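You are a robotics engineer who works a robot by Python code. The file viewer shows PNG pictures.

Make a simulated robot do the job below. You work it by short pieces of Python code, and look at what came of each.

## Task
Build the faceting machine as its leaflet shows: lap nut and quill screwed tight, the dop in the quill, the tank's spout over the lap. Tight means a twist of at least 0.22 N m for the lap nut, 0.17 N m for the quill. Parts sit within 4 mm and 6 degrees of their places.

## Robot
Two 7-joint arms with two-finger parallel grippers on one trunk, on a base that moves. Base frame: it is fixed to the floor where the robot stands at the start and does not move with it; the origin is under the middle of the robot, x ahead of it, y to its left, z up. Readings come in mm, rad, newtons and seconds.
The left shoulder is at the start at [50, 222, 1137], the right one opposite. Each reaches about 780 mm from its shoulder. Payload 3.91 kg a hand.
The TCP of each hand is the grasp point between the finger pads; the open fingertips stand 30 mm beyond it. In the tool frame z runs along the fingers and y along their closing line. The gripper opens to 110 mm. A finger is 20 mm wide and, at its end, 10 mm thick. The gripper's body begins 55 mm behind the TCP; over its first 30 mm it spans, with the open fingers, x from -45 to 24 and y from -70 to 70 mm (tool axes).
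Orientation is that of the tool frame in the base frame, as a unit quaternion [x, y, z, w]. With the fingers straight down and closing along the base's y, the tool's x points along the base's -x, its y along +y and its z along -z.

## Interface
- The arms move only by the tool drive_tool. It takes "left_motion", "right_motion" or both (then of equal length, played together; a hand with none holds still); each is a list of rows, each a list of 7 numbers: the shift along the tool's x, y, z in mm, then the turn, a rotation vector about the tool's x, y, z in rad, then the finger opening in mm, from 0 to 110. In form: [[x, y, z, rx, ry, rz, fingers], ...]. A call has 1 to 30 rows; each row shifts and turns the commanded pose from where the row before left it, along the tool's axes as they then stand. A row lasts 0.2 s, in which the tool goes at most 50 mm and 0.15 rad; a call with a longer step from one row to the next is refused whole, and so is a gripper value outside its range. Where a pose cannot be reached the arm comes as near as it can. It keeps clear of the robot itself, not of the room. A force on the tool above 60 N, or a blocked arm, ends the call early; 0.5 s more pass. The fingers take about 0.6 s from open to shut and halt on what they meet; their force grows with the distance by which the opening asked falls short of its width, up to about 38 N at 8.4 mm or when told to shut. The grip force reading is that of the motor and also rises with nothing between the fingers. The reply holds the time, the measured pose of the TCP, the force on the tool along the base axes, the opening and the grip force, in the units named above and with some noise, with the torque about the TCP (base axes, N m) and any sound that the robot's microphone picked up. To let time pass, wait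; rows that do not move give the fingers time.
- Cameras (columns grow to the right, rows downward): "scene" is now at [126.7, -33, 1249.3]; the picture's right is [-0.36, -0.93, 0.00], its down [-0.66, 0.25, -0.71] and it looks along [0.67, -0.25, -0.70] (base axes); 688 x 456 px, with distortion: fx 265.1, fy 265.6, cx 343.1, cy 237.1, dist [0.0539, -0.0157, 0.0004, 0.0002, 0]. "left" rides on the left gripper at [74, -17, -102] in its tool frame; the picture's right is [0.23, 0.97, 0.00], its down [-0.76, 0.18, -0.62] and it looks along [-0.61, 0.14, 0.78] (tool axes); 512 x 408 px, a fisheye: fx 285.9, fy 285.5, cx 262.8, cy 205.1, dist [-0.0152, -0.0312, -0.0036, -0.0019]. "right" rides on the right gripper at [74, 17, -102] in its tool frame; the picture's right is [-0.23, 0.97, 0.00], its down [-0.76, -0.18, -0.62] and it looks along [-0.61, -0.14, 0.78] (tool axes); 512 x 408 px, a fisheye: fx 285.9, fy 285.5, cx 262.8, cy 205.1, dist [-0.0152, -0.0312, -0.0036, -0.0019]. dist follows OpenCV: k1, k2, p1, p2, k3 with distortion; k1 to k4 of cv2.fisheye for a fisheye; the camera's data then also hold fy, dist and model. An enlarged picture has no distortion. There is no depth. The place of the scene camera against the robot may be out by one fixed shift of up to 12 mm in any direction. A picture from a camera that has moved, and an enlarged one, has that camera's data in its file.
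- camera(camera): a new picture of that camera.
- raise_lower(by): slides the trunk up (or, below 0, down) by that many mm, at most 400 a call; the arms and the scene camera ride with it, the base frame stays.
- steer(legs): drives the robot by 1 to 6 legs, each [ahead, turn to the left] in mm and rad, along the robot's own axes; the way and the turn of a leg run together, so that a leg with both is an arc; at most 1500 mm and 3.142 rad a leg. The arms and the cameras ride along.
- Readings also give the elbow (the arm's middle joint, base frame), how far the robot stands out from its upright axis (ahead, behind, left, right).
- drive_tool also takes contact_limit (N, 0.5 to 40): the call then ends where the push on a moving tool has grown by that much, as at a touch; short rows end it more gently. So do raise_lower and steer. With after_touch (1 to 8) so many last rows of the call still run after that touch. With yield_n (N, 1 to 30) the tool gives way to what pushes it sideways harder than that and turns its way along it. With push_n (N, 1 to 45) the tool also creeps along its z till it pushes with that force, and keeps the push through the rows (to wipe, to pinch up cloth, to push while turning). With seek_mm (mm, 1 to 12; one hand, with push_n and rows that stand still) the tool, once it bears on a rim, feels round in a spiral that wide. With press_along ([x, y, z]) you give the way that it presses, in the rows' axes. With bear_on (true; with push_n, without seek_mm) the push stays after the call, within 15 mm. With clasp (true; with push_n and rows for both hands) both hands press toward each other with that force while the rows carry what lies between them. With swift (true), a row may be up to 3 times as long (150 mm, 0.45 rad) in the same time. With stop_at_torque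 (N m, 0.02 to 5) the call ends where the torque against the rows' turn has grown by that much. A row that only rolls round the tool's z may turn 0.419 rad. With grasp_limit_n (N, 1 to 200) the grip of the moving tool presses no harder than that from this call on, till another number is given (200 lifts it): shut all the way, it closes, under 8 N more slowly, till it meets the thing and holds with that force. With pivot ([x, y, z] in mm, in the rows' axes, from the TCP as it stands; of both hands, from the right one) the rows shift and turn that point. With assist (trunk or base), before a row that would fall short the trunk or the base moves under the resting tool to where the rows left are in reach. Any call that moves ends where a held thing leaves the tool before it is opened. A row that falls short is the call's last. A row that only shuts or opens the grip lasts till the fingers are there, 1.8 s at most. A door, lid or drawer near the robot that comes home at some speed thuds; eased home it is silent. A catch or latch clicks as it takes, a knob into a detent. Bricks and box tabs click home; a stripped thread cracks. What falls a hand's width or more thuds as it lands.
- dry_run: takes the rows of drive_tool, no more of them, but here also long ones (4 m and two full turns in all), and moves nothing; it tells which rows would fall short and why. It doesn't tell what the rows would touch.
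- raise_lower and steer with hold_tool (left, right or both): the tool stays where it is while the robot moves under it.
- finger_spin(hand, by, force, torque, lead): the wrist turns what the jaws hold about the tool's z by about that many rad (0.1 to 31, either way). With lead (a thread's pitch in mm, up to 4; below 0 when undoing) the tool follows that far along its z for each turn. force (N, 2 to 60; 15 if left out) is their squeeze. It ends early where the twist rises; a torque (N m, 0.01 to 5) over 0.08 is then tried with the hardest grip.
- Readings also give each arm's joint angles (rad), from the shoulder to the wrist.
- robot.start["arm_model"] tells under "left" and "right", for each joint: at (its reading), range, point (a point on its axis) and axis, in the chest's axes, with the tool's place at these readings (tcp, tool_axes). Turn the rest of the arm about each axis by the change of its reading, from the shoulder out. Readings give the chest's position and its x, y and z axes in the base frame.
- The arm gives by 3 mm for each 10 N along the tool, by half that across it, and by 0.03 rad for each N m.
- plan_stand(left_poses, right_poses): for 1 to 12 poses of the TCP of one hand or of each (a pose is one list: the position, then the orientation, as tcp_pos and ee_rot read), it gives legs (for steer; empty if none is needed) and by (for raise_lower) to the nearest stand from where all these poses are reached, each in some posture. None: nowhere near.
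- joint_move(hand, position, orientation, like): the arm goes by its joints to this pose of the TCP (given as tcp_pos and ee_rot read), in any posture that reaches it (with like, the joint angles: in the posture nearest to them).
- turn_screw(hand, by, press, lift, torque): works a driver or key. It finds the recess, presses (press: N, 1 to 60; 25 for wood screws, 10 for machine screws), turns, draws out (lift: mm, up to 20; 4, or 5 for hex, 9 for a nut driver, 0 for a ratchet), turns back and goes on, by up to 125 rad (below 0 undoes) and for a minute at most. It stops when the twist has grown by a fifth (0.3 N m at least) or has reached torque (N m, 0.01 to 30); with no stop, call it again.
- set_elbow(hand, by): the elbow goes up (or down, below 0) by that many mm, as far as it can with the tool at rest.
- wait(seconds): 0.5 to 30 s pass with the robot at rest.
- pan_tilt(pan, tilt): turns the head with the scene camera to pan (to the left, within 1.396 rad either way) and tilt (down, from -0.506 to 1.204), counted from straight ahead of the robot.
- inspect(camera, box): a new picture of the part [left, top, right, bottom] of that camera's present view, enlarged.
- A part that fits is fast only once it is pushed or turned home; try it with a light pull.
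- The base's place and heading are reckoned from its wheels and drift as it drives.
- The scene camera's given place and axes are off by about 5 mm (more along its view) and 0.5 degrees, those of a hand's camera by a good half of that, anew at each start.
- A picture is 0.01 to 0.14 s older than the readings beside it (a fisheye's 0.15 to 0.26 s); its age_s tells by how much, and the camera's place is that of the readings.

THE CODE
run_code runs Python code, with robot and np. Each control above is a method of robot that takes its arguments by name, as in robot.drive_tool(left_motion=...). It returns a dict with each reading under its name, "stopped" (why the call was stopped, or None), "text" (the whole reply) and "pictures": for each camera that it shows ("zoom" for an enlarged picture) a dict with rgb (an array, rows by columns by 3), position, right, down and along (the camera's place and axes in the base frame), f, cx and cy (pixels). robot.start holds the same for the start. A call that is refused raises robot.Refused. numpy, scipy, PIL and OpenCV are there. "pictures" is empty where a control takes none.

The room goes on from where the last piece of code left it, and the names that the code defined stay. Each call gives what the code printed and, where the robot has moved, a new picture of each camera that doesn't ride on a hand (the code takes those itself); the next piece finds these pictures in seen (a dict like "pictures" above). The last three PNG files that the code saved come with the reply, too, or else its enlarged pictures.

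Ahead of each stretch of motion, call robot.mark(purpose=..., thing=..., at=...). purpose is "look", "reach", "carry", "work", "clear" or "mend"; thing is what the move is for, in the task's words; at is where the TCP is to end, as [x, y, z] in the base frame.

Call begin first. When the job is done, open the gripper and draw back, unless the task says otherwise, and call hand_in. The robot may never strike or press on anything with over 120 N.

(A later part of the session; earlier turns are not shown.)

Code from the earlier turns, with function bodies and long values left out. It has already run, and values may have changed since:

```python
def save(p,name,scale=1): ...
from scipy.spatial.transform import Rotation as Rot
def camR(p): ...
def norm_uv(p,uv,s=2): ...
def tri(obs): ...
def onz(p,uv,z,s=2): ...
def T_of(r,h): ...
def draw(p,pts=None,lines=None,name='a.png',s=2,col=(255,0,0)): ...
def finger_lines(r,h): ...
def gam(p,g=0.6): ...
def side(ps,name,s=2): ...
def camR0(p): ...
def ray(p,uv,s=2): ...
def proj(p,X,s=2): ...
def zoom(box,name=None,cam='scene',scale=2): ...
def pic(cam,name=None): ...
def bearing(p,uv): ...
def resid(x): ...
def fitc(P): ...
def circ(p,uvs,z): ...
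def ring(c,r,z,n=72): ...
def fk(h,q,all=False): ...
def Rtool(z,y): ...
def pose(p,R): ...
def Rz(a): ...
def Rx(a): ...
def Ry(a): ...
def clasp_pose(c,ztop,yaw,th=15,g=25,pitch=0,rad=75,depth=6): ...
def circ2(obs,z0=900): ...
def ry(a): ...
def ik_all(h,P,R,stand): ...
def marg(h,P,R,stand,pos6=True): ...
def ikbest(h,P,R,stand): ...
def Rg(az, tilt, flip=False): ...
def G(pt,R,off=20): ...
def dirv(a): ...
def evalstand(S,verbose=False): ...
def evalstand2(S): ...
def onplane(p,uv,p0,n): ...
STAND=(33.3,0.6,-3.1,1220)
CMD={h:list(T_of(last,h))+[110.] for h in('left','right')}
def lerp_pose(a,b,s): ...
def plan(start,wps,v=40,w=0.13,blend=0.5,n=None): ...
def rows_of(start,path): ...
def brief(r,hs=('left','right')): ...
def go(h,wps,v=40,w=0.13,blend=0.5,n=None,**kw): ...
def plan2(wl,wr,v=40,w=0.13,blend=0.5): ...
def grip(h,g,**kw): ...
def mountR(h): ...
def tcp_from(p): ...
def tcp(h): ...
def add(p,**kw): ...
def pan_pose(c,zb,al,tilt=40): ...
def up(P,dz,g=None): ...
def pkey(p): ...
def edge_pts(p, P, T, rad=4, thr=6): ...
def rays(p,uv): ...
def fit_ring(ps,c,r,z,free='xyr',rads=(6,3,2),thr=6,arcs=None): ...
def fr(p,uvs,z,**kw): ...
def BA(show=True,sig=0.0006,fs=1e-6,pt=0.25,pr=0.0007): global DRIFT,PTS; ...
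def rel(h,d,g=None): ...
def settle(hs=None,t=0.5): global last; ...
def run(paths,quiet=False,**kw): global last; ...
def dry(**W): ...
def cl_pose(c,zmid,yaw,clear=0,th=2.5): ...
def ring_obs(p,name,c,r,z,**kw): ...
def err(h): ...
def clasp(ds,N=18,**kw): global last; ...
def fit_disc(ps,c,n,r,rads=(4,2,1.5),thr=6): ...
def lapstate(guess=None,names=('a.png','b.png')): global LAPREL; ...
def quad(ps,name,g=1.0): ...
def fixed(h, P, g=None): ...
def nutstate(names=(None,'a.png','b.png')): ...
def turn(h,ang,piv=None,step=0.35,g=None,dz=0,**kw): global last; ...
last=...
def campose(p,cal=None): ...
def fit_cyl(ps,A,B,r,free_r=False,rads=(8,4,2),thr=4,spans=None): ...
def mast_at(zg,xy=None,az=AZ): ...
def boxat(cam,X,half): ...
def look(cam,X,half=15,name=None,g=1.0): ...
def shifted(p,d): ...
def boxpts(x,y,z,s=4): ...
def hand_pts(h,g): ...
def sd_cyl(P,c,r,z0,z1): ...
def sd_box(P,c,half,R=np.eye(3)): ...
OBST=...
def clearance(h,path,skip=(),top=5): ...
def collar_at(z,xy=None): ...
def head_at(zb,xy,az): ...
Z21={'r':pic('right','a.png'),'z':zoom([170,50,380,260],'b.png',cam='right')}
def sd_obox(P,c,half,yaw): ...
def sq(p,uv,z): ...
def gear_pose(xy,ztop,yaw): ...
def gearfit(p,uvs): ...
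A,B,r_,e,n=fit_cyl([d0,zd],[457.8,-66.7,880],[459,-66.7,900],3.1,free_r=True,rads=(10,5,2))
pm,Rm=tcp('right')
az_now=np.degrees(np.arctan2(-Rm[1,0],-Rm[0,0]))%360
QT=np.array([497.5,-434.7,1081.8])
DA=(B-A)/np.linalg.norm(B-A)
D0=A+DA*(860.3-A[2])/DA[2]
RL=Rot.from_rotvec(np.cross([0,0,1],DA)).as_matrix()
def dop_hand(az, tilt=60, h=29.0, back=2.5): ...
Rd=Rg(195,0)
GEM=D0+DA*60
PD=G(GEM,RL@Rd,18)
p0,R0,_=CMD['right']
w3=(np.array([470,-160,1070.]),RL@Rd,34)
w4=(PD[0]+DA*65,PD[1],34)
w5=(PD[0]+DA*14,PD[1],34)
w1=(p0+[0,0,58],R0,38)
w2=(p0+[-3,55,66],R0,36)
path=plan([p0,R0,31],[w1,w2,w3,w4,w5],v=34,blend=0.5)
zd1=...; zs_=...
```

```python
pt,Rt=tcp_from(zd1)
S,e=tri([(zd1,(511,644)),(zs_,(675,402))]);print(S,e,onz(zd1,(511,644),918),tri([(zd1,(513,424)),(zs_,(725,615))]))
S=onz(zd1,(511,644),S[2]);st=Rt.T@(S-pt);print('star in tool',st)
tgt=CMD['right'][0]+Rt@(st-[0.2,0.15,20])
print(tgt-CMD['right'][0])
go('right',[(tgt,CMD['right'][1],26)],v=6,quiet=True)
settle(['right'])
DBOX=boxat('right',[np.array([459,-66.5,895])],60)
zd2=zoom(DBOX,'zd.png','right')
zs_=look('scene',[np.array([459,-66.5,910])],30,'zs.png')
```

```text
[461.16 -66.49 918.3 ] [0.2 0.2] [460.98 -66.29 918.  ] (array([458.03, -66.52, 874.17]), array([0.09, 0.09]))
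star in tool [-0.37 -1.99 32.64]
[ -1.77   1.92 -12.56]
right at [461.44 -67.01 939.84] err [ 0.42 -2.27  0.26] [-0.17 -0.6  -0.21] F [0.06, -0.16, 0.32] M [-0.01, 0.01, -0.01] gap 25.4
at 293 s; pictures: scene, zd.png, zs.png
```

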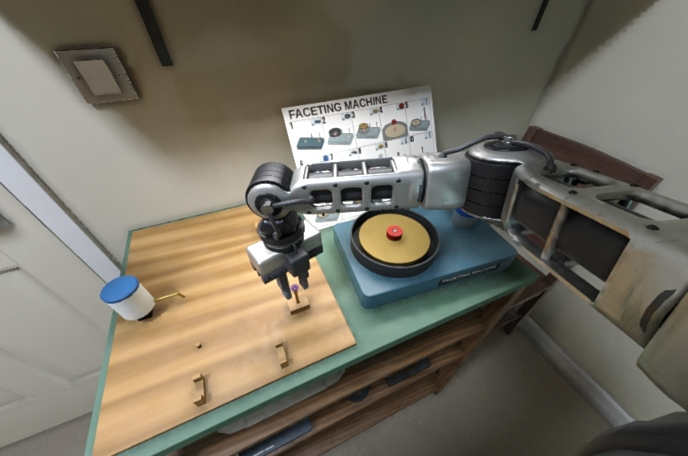

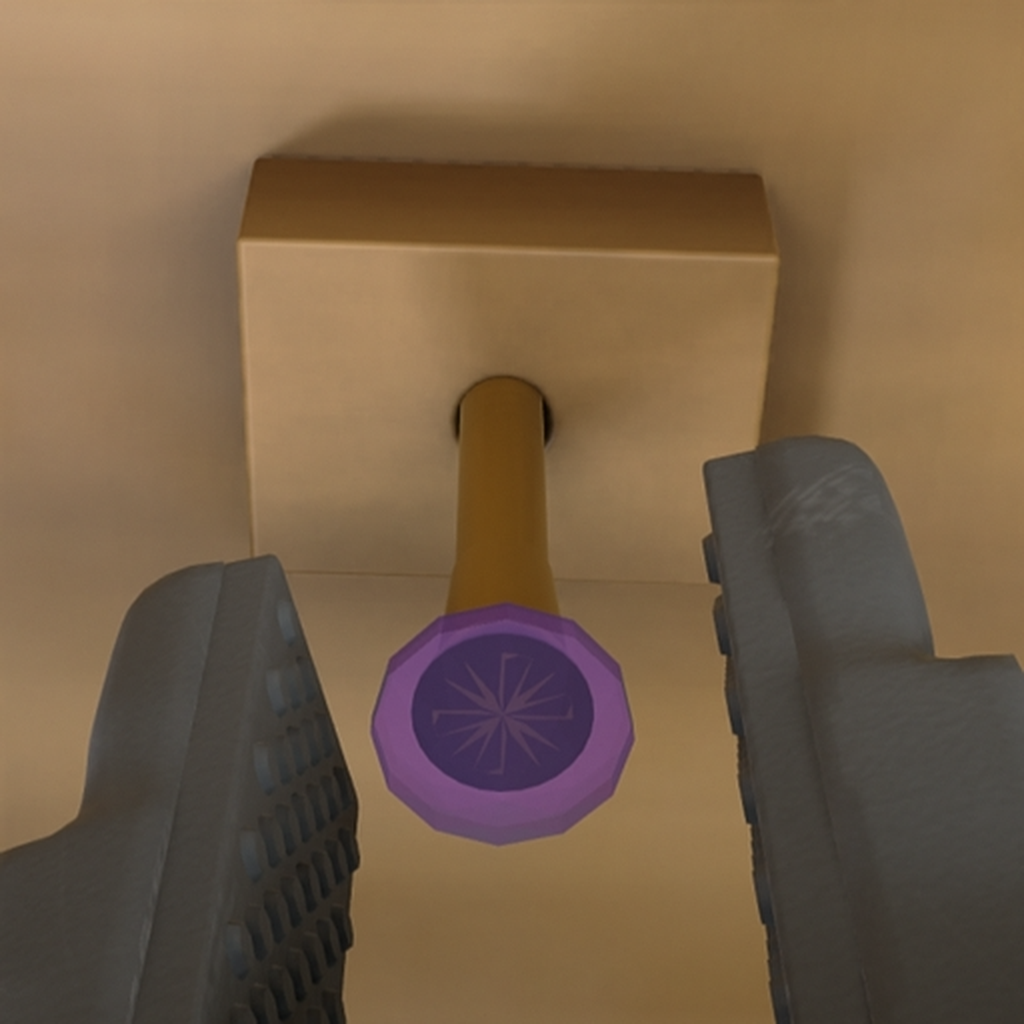

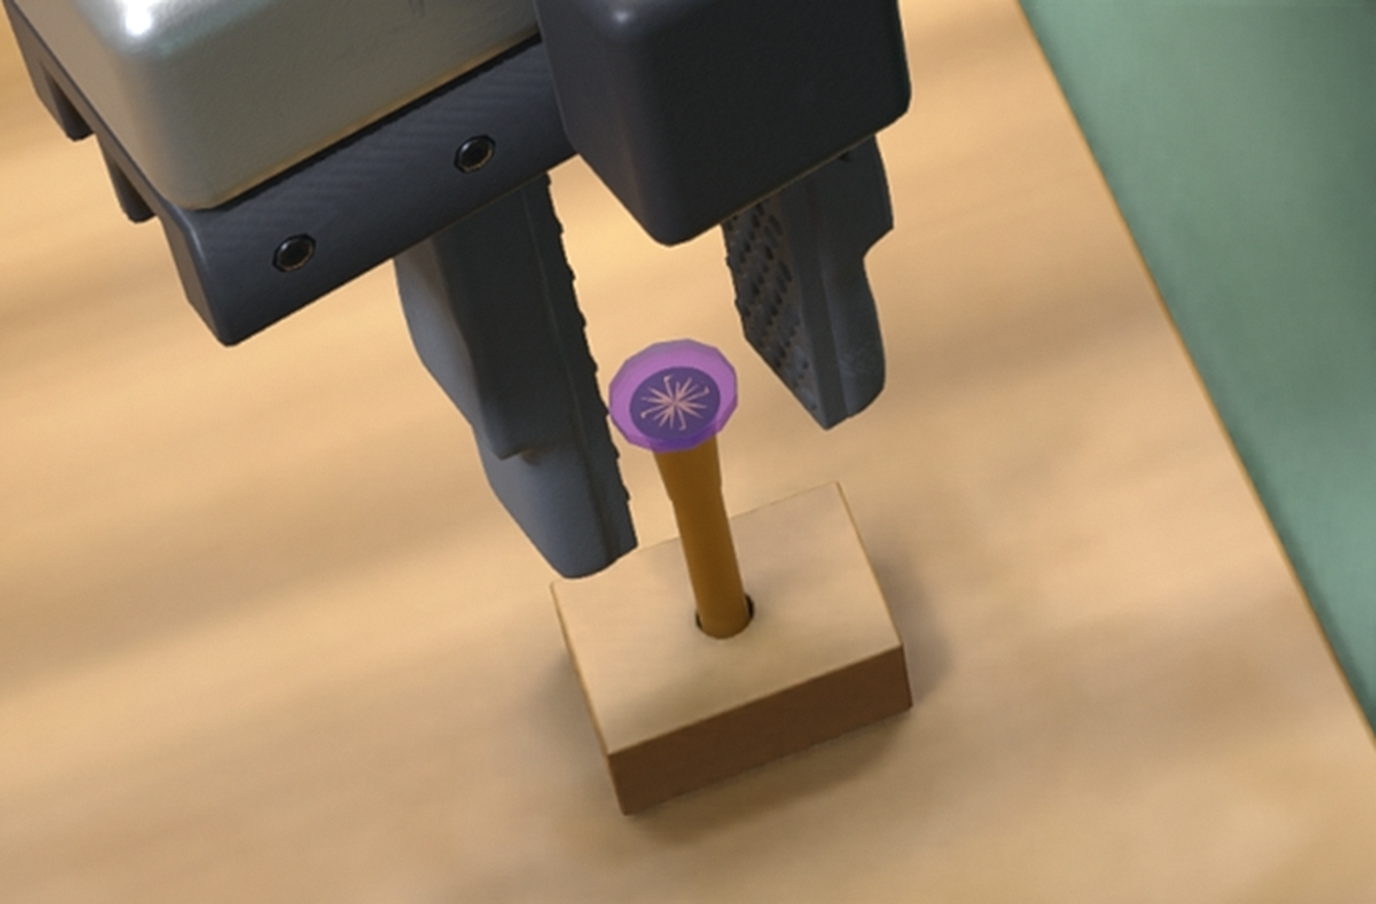

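```python
pt,Rt=tcp_from(zd2);print(Rt.T@(onz(zd2,(502,714),918.3)-pt),Rt.T@(onz(zd2,(503,420),874.2)-pt))
grip('right',0,grasp_limit_n=22)
settle(['right'])
zd3=zoom(DBOX,'zd.png','right')
zs_=look('scene',[np.array([459,-66.5,910])],30,'zs.png')
```

```text
[ 0.46 -1.13 21.56] [-0.14 -1.1  65.74]
right tcp [463.1 -67.  937.8] err [ 2.09 -2.26 -1.78] rot err [-0.2  -0.29 -0.16] F [0.0, 0.3, -0.5] M [-0.02, 0.02, -0.03] gap 14.6 19.6 q [1.326, 0.354, -1.559, 1.576, -1.752, 1.52, 0.913] elb [340.1, -325.8, 1152.2]
t 294.2 left_mean force: [0.07, 0.33, 0.24] | right_mean force: [0.15, -0.02, -0.02] | right joints allow a turn about the tool's z of: [2.094, -3.84] | chest position: [33.6, -0.3, 1221.1] | stops so far: 1
right at [461.74 -67.44 939.26] err [ 0.73 -2.7  -0.31] [-0.2  -0.37 -0.23] F [-0.29, 0.23, 0.2] M [-0.03, 0.01, 0.02] gap 14.6
at 295 s; pictures: scene, zd.png, zs.png
```

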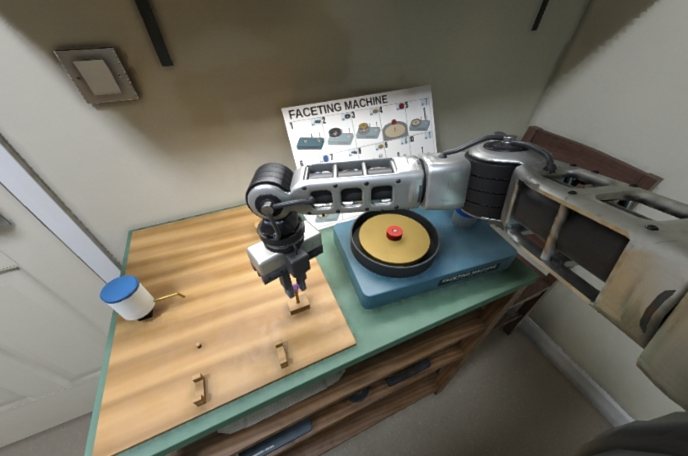

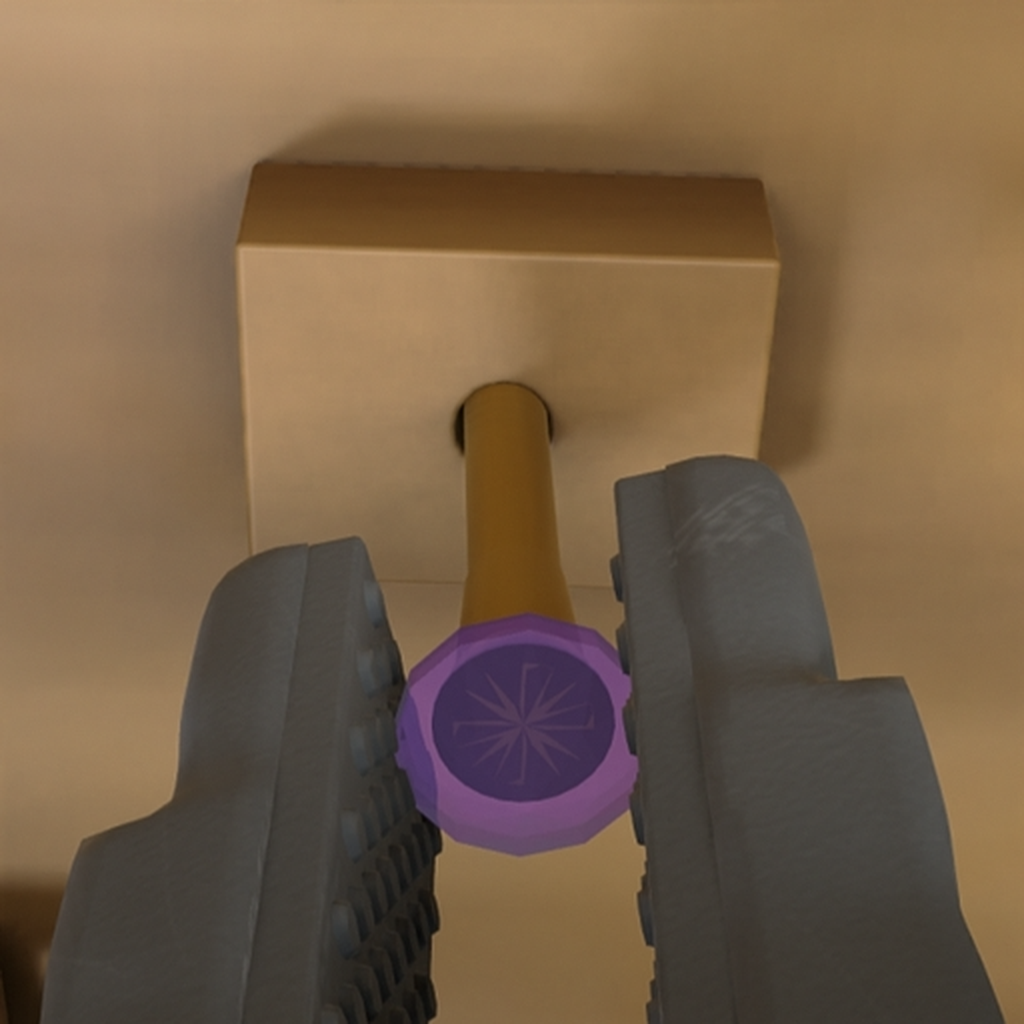

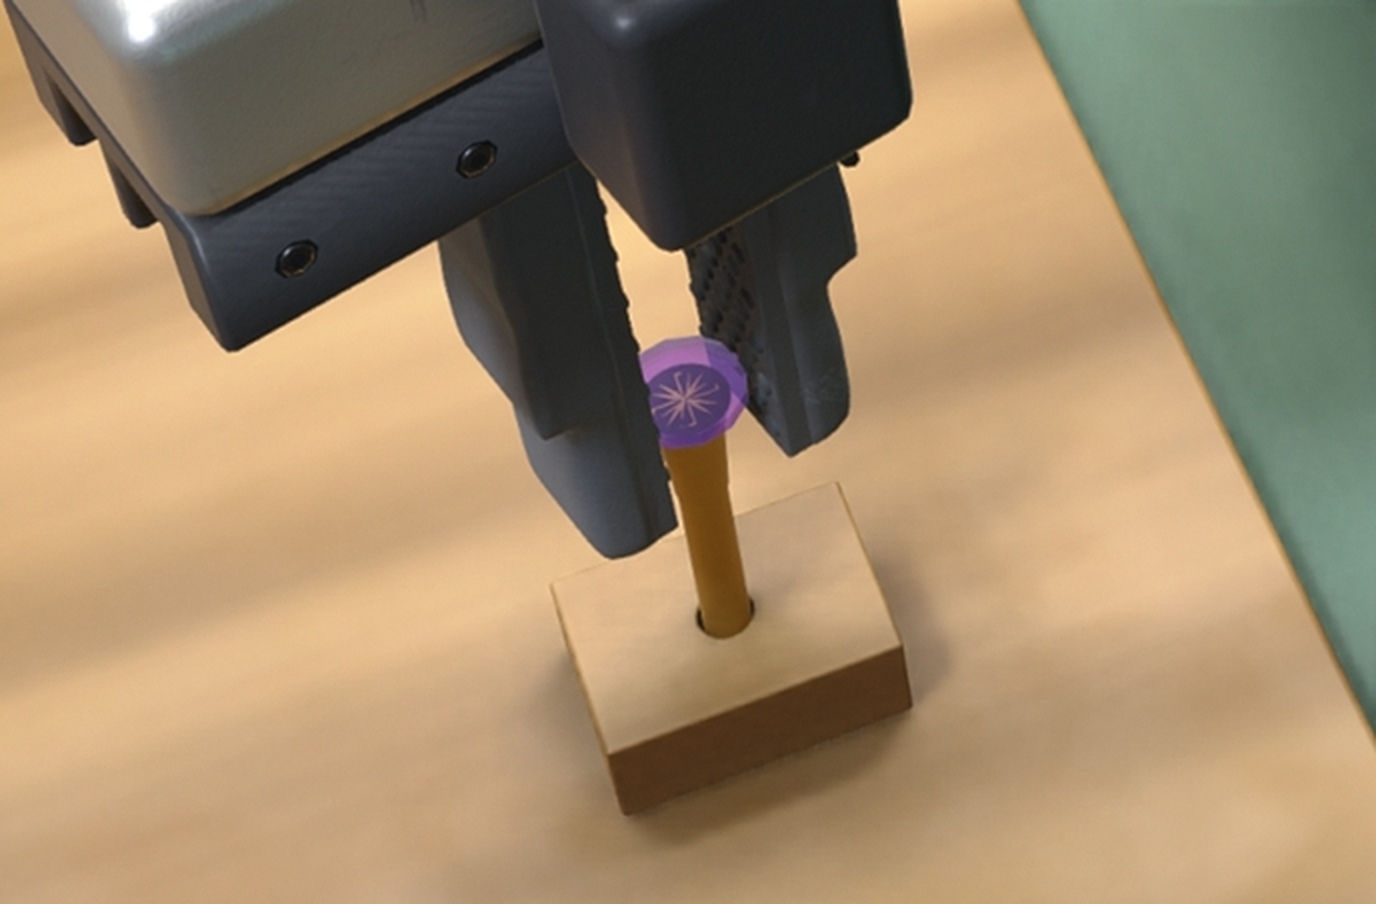

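```python
A,B,r_,e,n=fit_cyl([zd3,zs_],[458.6,-66.9,880],[459.8,-67.3,898],3.15,rads=(10,5,2));print(A,B,e,n,np.degrees((B-A)[:2]/(B-A)[2]))
DA2=(B-A)/np.linalg.norm(B-A)
p0,R0,_=CMD['right']
robot.mark(purpose='carry',thing='dop',at=[497.5,-434.7,1135.])
dd=DA2*[0.75,0.75,1]
run({'right':[(p0+dd*s,R0,0) for s in (2,6,11,17,25,34)]},quiet=True)
settle(['right'])
zd4=zoom(DBOX,'zd.png','right')
zs_=look('scene',[np.array([460,-66.5,925])],30,'zs.png')
```

```text
[457.66 -66.82 880.06] [458.57 -67.21 898.08] 0.04 160 [ 2.89 -1.25]
right at [462.73 -68.04 972.17] err [ 0.44 -2.74 -1.36] [-0.1  -0.37 -0.24] F [0.2, -0.18, -0.04] M [0.01, 0.0, 0.0] gap 14.6
at 297 s; pictures: scene, zd.png, zs.png
```

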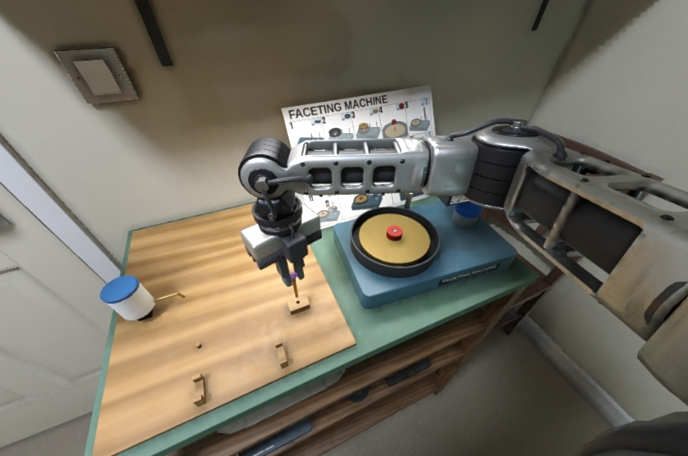

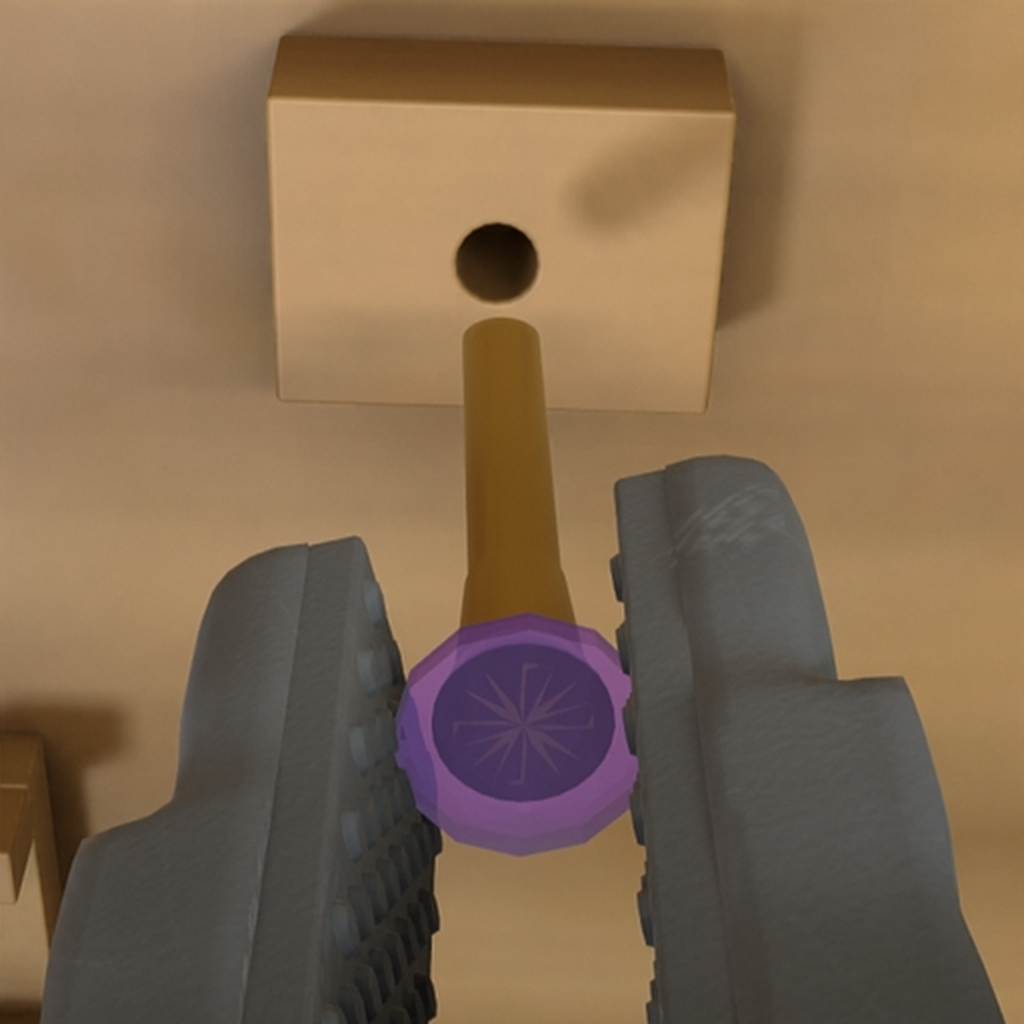

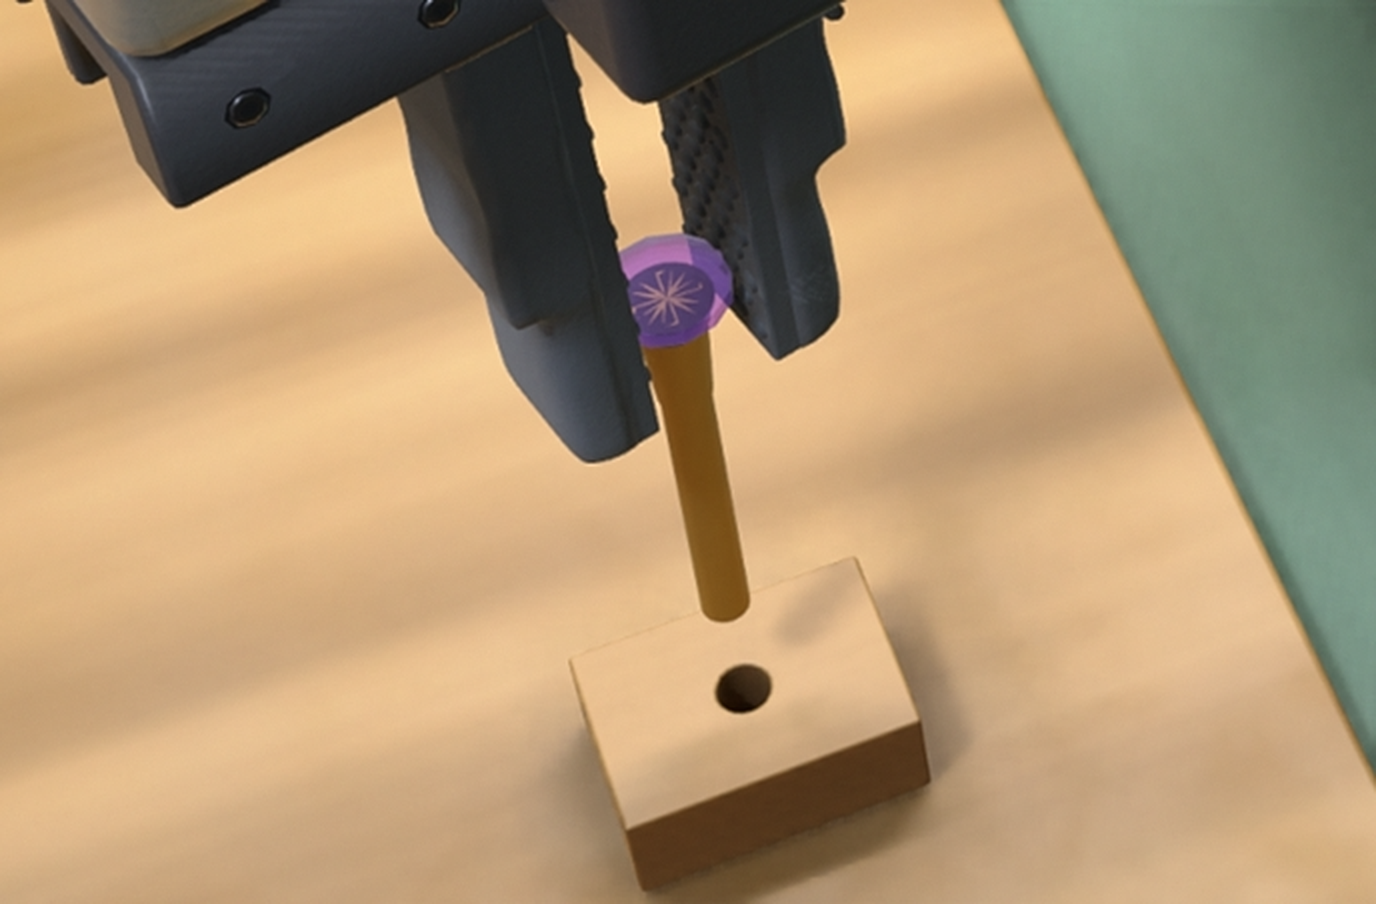

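```python
pt,Rt=tcp_from(zd4)
Tp,e1=tri([(zd4,(501.5,352)),(zs_,(725,601))]);Sp,e2=tri([(zd4,(523,724)),(zs_,(666,297))])
TT=Rt.T@(Tp-pt);SS=Rt.T@(Sp-pt);print(Tp,Sp,e1,e2,TT,SS,np.linalg.norm(Tp-Sp))
ax=(SS-TT)/np.linalg.norm(SS-TT)
v=Rd@ax;Rdp=Rot.from_rotvec(np.cross(v,[0,0,1])).as_matrix()@Rd;print(Rdp@ax)
HD=(QT+[0.3,1.7,8]-Rdp@TT,Rdp);print(HD[0])
p0,R0,_=CMD['right']
w1=(p0+[3,-25,85],R0,0);w2=(np.array([485,-300,1175.]),Rdp,0);w3=(HD[0]+[-2,25,14],Rdp,0)
path=plan(CMD['right'],[w1,w2,w3,(*HD,0)],v=30,blend=0.8)
print(len(path),[(round((p+R@TT)[1]),round((p+R@TT)[2])) for p,R,g in path])
d_=dry(right=[w1,w2,w3,(*HD,0),up(HD,-36)]);print(d_)
if 'every row' in d_:
    run({'right':path})
    settle(['right'])
    zd5=zoom(DBOX,'zd.png','right')
    zs_=look('scene',[QT+[0,0,15]],22,'zs.png',0.8)
    zl=look('left',[QT+[0,0,15]],20,'zl.png',0.8)
```

```text
[458.51 -66.85 894.19] [462.36 -68.18 952.56] [0. 0.] [0.12 0.12] [ 0.2  -1.11 78.09] [ 0.61  0.33 19.6 ] 58.508765696428
[ 0. -0.  1.]
[ 496.88 -432.41 1167.89]
18 [(-67, 906), (-74, 929), (-83, 956), (-97, 978), (-117, 995), (-141, 1009), (-166, 1023), (-191, 1037), (-216, 1050), (-241, 1064), (-266, 1077), (-291, 1089), (-318, 1097), (-345, 1100), (-373, 1101), (-401, 1100), (-423, 1094), (-433, 1090)]
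every row is in reach
right tcp [ 496.8 -434.4 1167.6] err [-0.08 -1.99 -0.29] rot err [-0.11 -0.25 -0.05] F [0.2, -1.5, -1.0] M [0.02, 0.0, 0.0] gap 14.6 19.3 q [1.857, 1.019, -1.543, 1.307, -1.524, 1.862, -0.023] elb [222.0, -480.9, 1271.5]
t 300.9 right joints allow a turn about the tool's z of: [2.967, -2.967] | chest position: [33.6, -0.2, 1220.6] | stops so far: 1
right at [ 495.56 -433.3  1167.34] err [-1.32 -0.89 -0.56] [-0.2  -0.22 -0.05] F [0.3, 0.21, -0.45] M [0.01, 0.02, -0.01] gap 14.6
at 301 s; pictures: scene, zd.png, zs.png, zl.png
```

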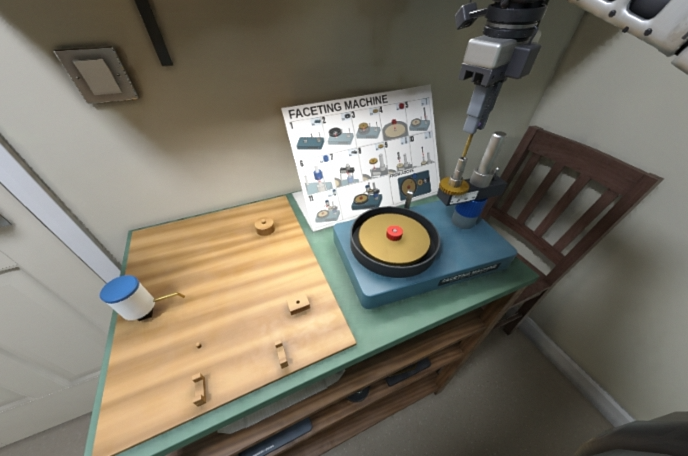

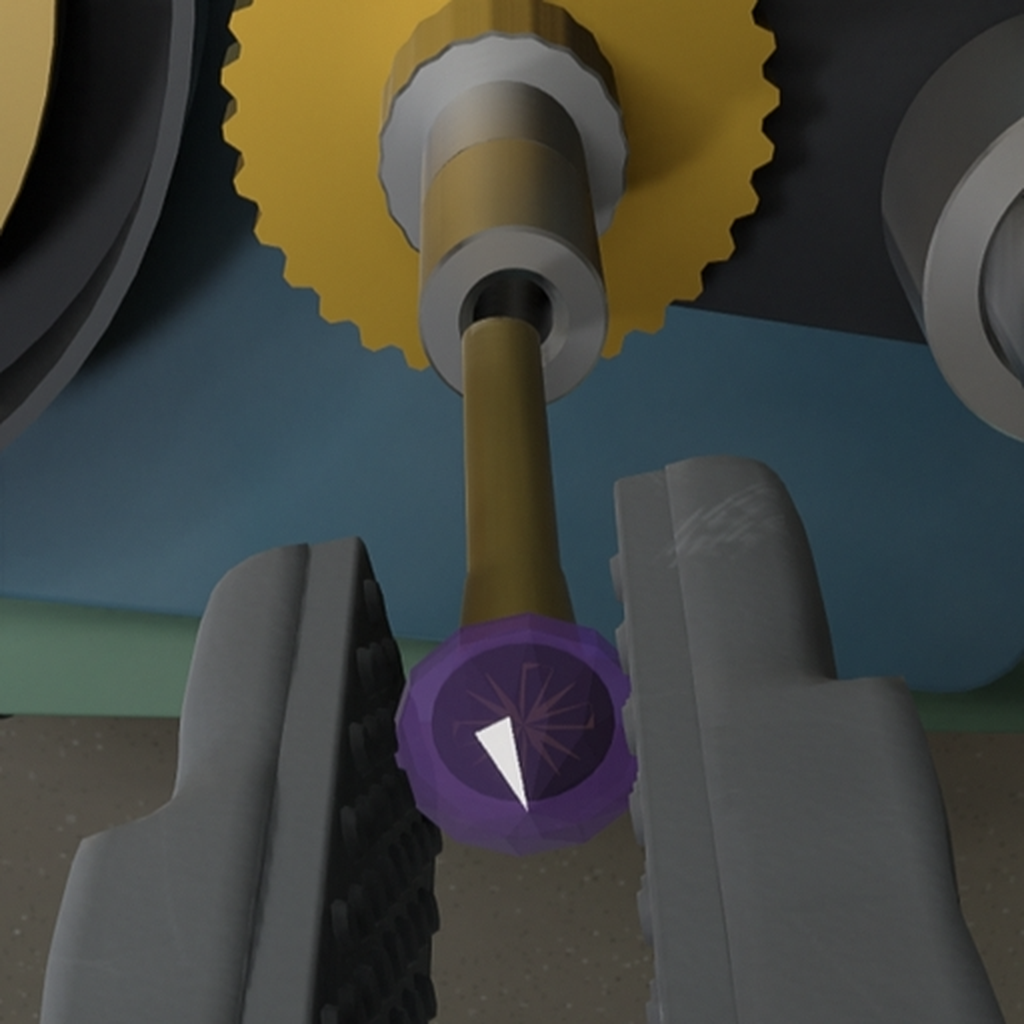

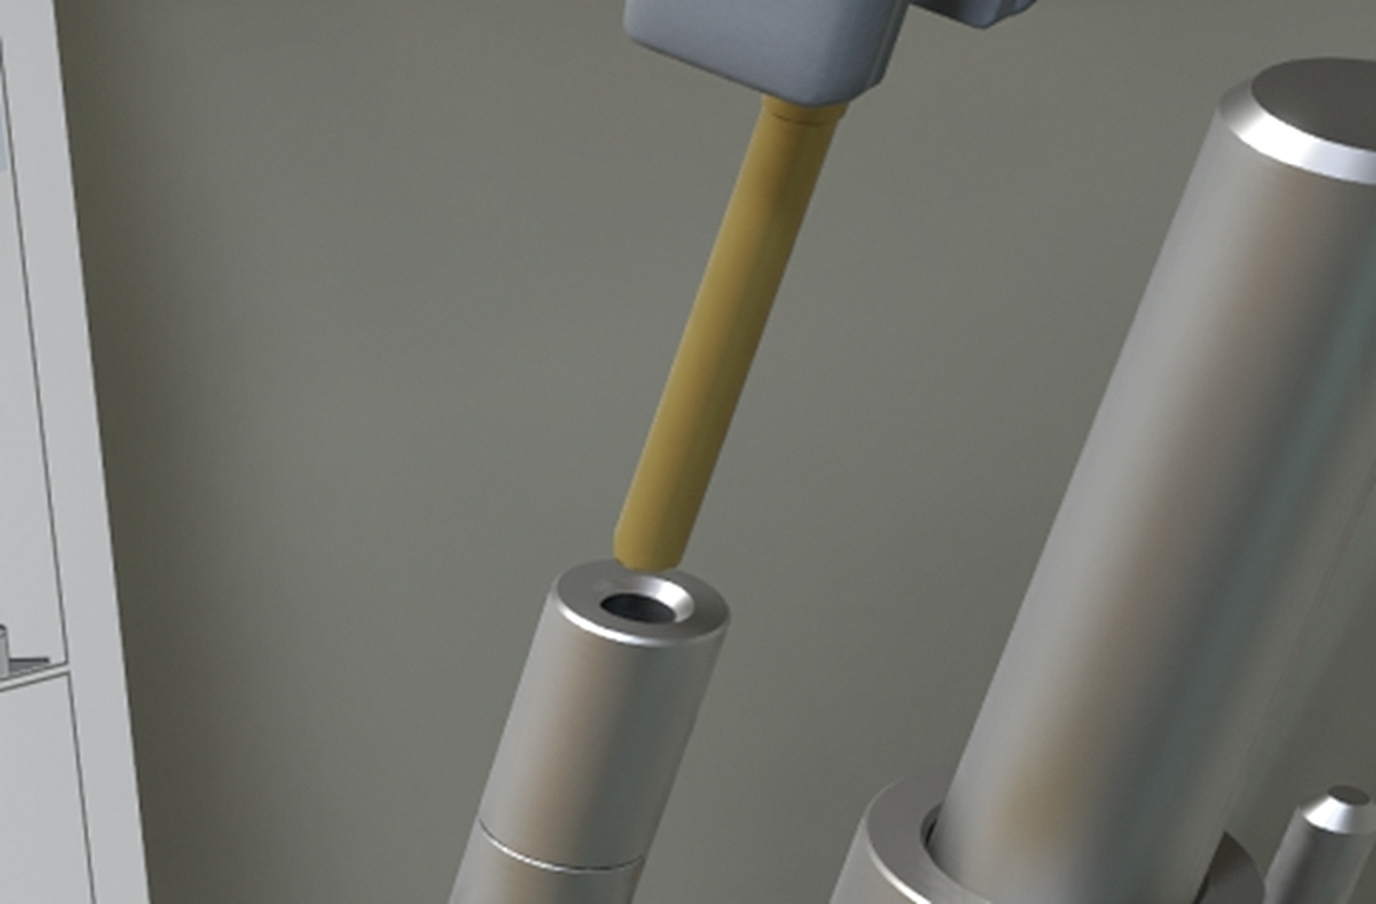

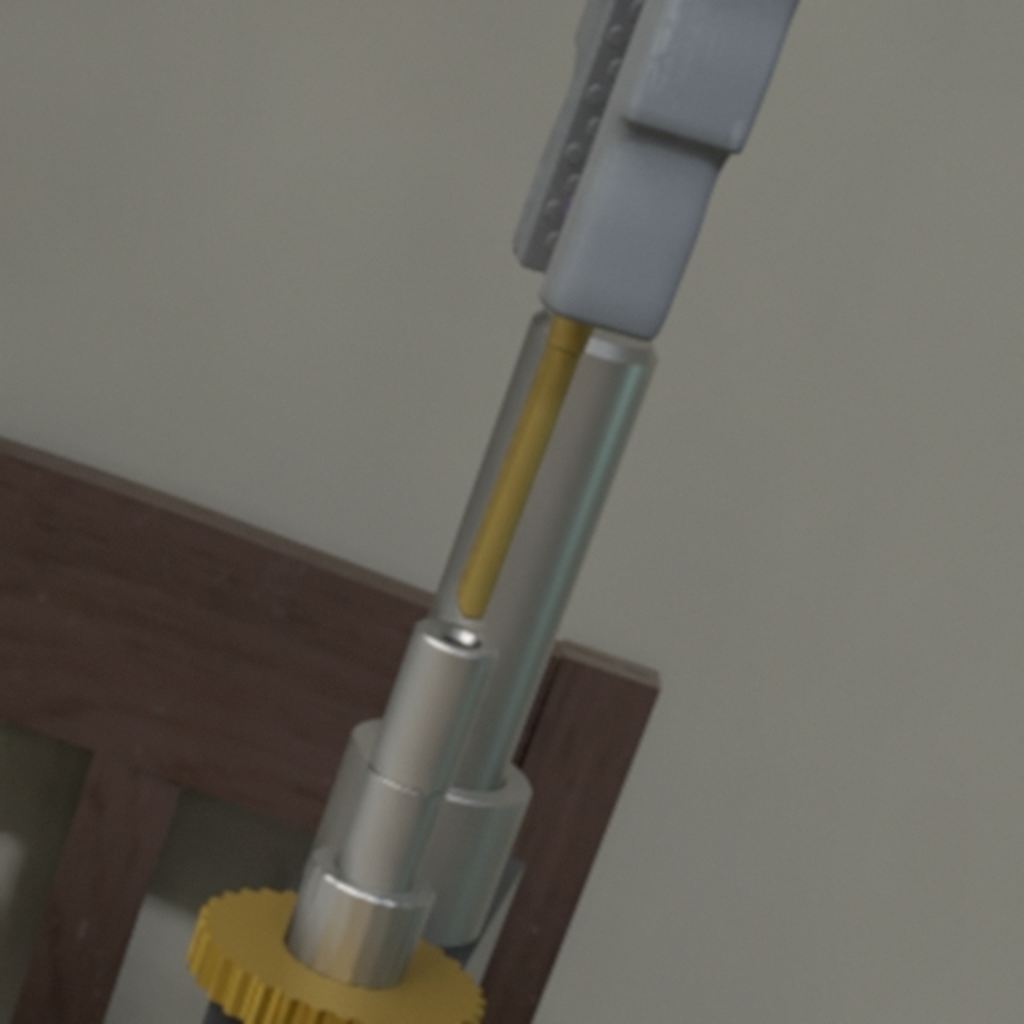

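```python
qc,e=tri([(zd5,(513.5,316)),(zs_,(641,601))]);tp,e2=tri([(zd5,(501.5,352)),(zs_,(652,543))]);print(qc,e,tp,e2,qc-tp)
A,B,r_,e,n=fit_cyl([zd5,zs_],tp+[0,0,4],tp+[0,0,34],3.15,rads=(10,5,2));print(A,B,e,n,np.degrees((B-A)[:2]/(B-A)[2]))
qc2,e=tri([(zl,(455,638)),(zs_,(641,601))]);tp2,e2=tri([(zl,(473,603)),(zs_,(652,543))]);print(qc2,e,tp2,e2,qc2-tp2)
A2,B2,r_,e,n=fit_cyl([zd5,zs_],qc+[0,0,-30],qc+[0,0,-3],8,rads=(8,4,2));print('quill',A2,B2,e,n,np.degrees((B2-A2)[:2]/(B2-A2)[2]))
```

```text
[ 497.3  -435.13 1082.02] [0.32 0.32] [ 496.85 -433.8  1088.4 ] [0.55 0.55] [ 0.45 -1.33 -6.37]
[ 498.05 -434.06 1092.4 ] [ 497.41 -433.83 1122.4 ] 0.03 165 [-1.22  0.43]
[ 498.11 -435.65 1081.22] [0.23 0.23] [ 497.25 -433.51 1087.94] [0.23 0.23] [ 0.86 -2.15 -6.72]
quill [ 497.89 -435.38 1052.02] [ 497.81 -435.21 1079.02] 0.04 147 [-0.17  0.36]
at 301 s; pictures: none, as the robot has not moved
```

```python
p0,R0,_=CMD['right']
dzs=np.cumsum([1,1.5,2,2,2.5,3,4,4,4,3,2.5,2,2,2,1.5]);fr_=[0.7]+[1]*14
print(dzs)
r=run({'right':[(p0+np.array([0.1*f,-1.2*f,-d]),R0,0) for d,f in zip(dzs,fr_)]},contact_limit=7)
settle(['right'])
zd5=zoom(DBOX,'zd.png','right');pt,Rt=tcp_from(zd5);print('tip',pt+Rt@TT,'went',p0[2]-CMD['right'][0][2])
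zs_=look('scene',[QT+[0,0,5]],22,'zs.png',0.8)
zl=look('left',[QT+[0,0,5]],20,'zl.png',0.8)
```

```text
[ 1.   2.5  4.5  6.5  9.  12.  16.  20.  24.  27.  29.5 31.5 33.5 35.5 37. ]
right tcp [ 497.7 -435.  1138.9] err [ 0.72 -1.39 -0.86] rot err [-0.11 -0.25 -0.05] F [-0.7, 0.9, 1.9] M [-0.03, 0.01, 0.03] gap 14.6 19.8 q [1.799, 1.045, -1.548, 1.342, -1.536, 1.799, -0.017] elb [220.1, -479.5, 1258.0]
t 304.8 right joints allow a turn about the tool's z of: [2.967, -2.967] | chest position: [33.3, -0.1, 1220.5] | stops so far: 1 | stopped in row 15 (right hand): the force on the tool changed by as much as was asked; the commanded pose now lies on the row's line, as far along as the tool got
right at [ 495.1  -434.82 1139.82] err [-1.87 -1.21  0.07] [-0.01 -0.29  0.08] F [0.18, 1.13, 2.53] M [0.03, -0.05, 0.01] gap 14.6
tip [ 496.42 -435.41 1061.74] went 28.13611932360095
at 305 s; pictures: scene, zd.png, zs.png, zl.png
```

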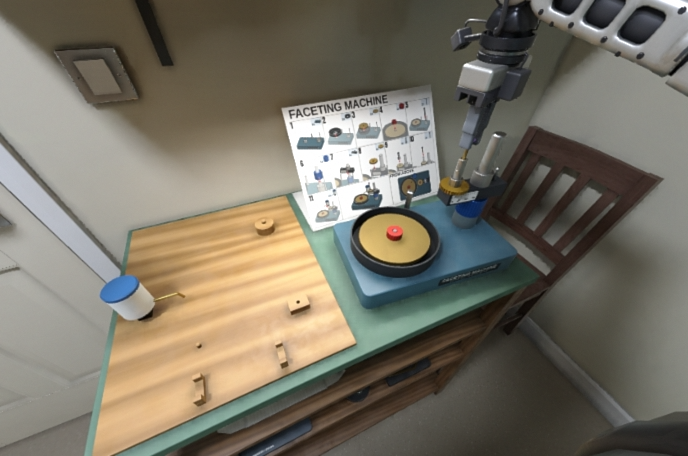

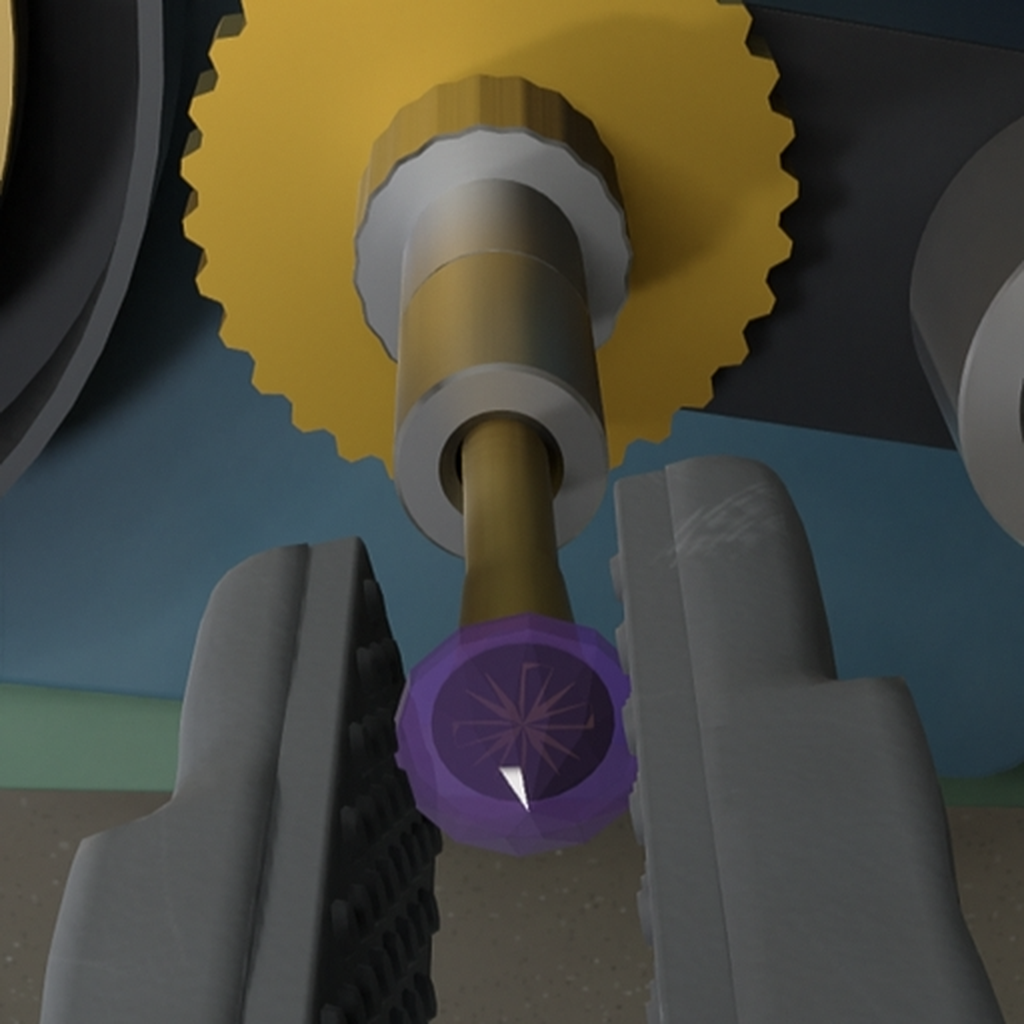

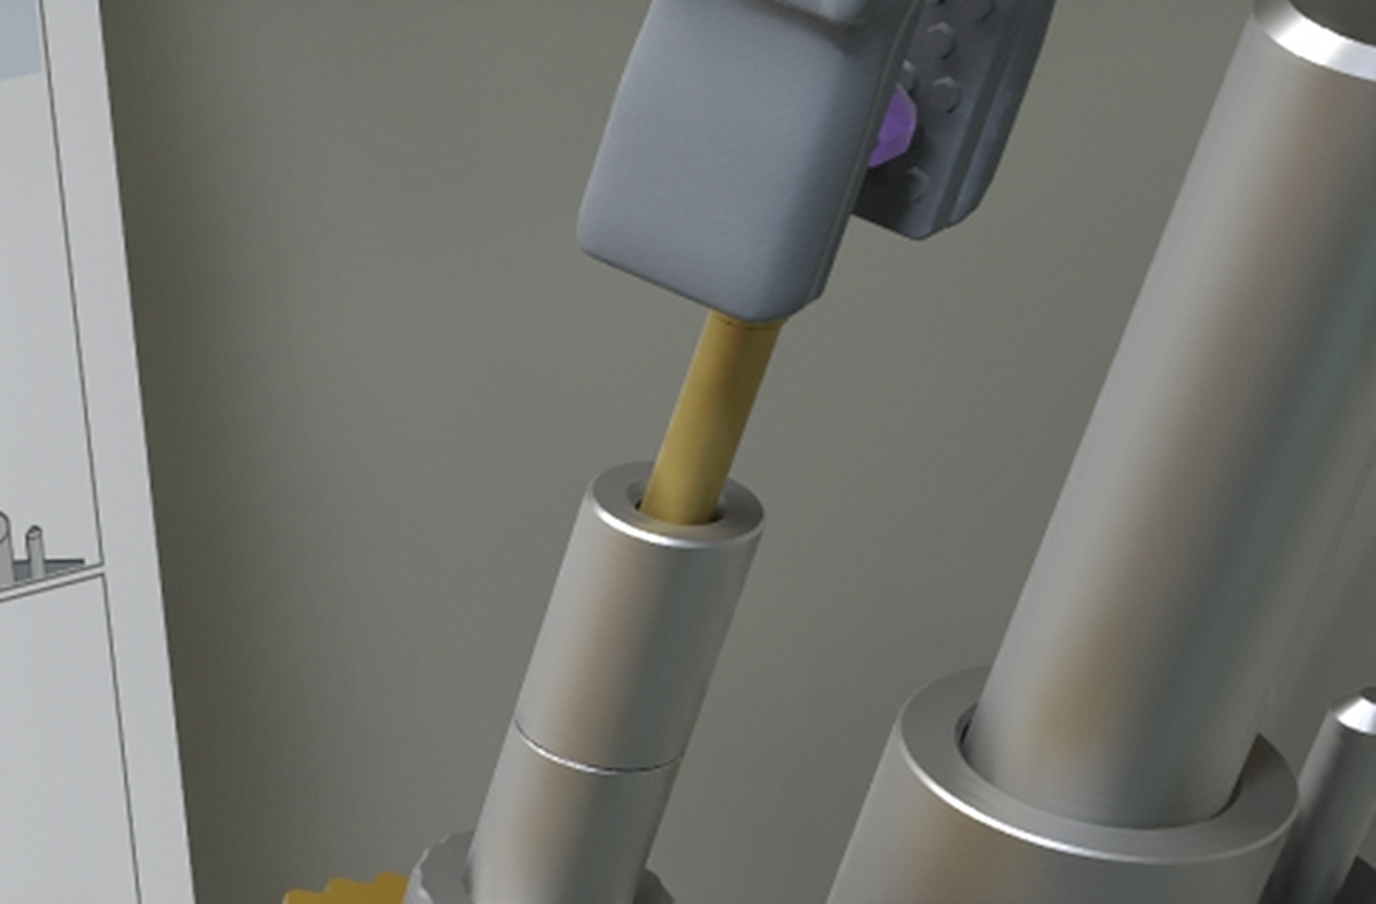

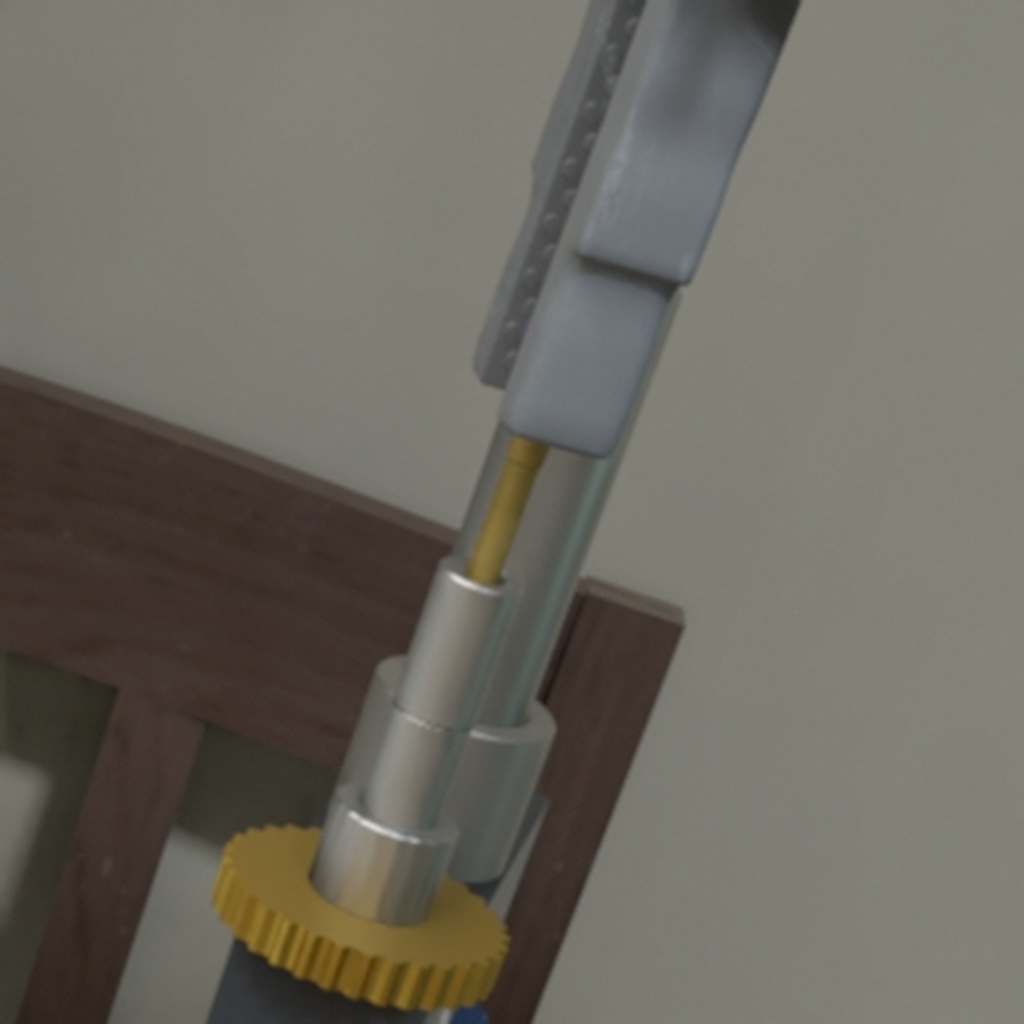

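```python
qc,e=tri([(zd5,(502,465)),(zs_,(678,503))]);print(qc,e)
ft=fit_ring([zs_],qc,8,qc[2]-0.4,free='xy',rads=(6,3,2),arcs=[(-130,20)]);print(ft)
def z_on_axis(p,xy,uv,r=0):
    o,_=campose(p);v=(o-np.r_[xy[:2],0])*[1,1,0];v/=np.linalg.norm(v)
    zs=np.arange(1020,1140,0.05);U=proj(p,np.c_[np.tile(np.array(xy[:2])+r*v[:2],(len(zs),1)),zs]);d=np.linalg.norm(U-uv,axis=1);return zs[d.argmin()],d.min()
xy=onz(zs_,(678,503),qc[2])
print('line',z_on_axis(zs_,xy,(585,766),8),'top front',z_on_axis(zs_,xy,(664,540),7.4),'cone start',z_on_axis(zs_,xy,(742,326),3.15))
print('hand: line',z_on_axis(zd5,onz(zd5,(502,465),qc[2]),(497,250),8))
print(last['text'][-300:])
```

```text
[ 496.3  -434.58 1082.41] [0.51 0.51]
(array([ 496.99, -434.36, 1082.01,    8.  ]), 0.13, 34)
line (np.float64(1058.8999999999646), np.float64(3.223875632888692)) top front (np.float64(1082.2499999999434), np.float64(1.3284356288639783)) cone start (np.float64(1101.449999999926), np.float64(3.5097211882230748))
hand: line (np.float64(1059.3499999999642), np.float64(7.594698470764599))
runk travel left (down, up): [-463.0, 19.0]
robot x, y, heading: [34.1, 1.2, -0.051]
stands out: [585.0, 293.0, 559.0, 528.0]
chest position: [33.5, 0.0, 1220.6]
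chest axes: [[0.9985, -0.0549, 0.0002], [0.0549, 0.9985, -0.0003], [-0.0001, 0.0003, 1.0]]
head pan, tilt: [-0.363, 0.777]
stops so far: 1
at 305 s; pictures: none, as the robot has not moved
```

```python
z0=tcp('right')[0][2]
robot.mark(purpose='work',thing='dop',at=[float(v) for v in CMD['right'][0]])
r=robot.drive_tool(right_motion=[[0,0,0,0,0,0,0]]*4,push_n=13);last=r;brief(r,['right'])
zs2=look('scene',[QT+[0,0,5]],22,'zs.png',0.8);zd6=zoom(DBOX,'zd.png','right')
print('sank',z0-tcp('right')[0][2])
save(Z21['t'],'zt.png',2)
```

```text
right tcp [ 497.3 -434.5 1138.1] err [ 0.32 -0.89 -1.66] rot err [-0.05 -0.7   0.07] F [-0.4, 2.3, 11.7] M [0.01, 0.06, 0.0] gap 14.6 19.8 q [1.794, 1.049, -1.546, 1.347, -1.536, 1.791, -0.017] elb [217.9, -483.9, 1258.7]
t 306.3 left_mean force: [-0.29, -0.31, 0.13] | right_mean force: [0.36, 2.3, 9.18] | right joints allow a turn about the tool's z of: [2.967, -2.967] | chest position: [31.3, 0.5, 1220.6] | stops so far: 1
sank 0.9253497146751215
at 306 s; pictures: scene, zs.png, zd.png, zt.png
```

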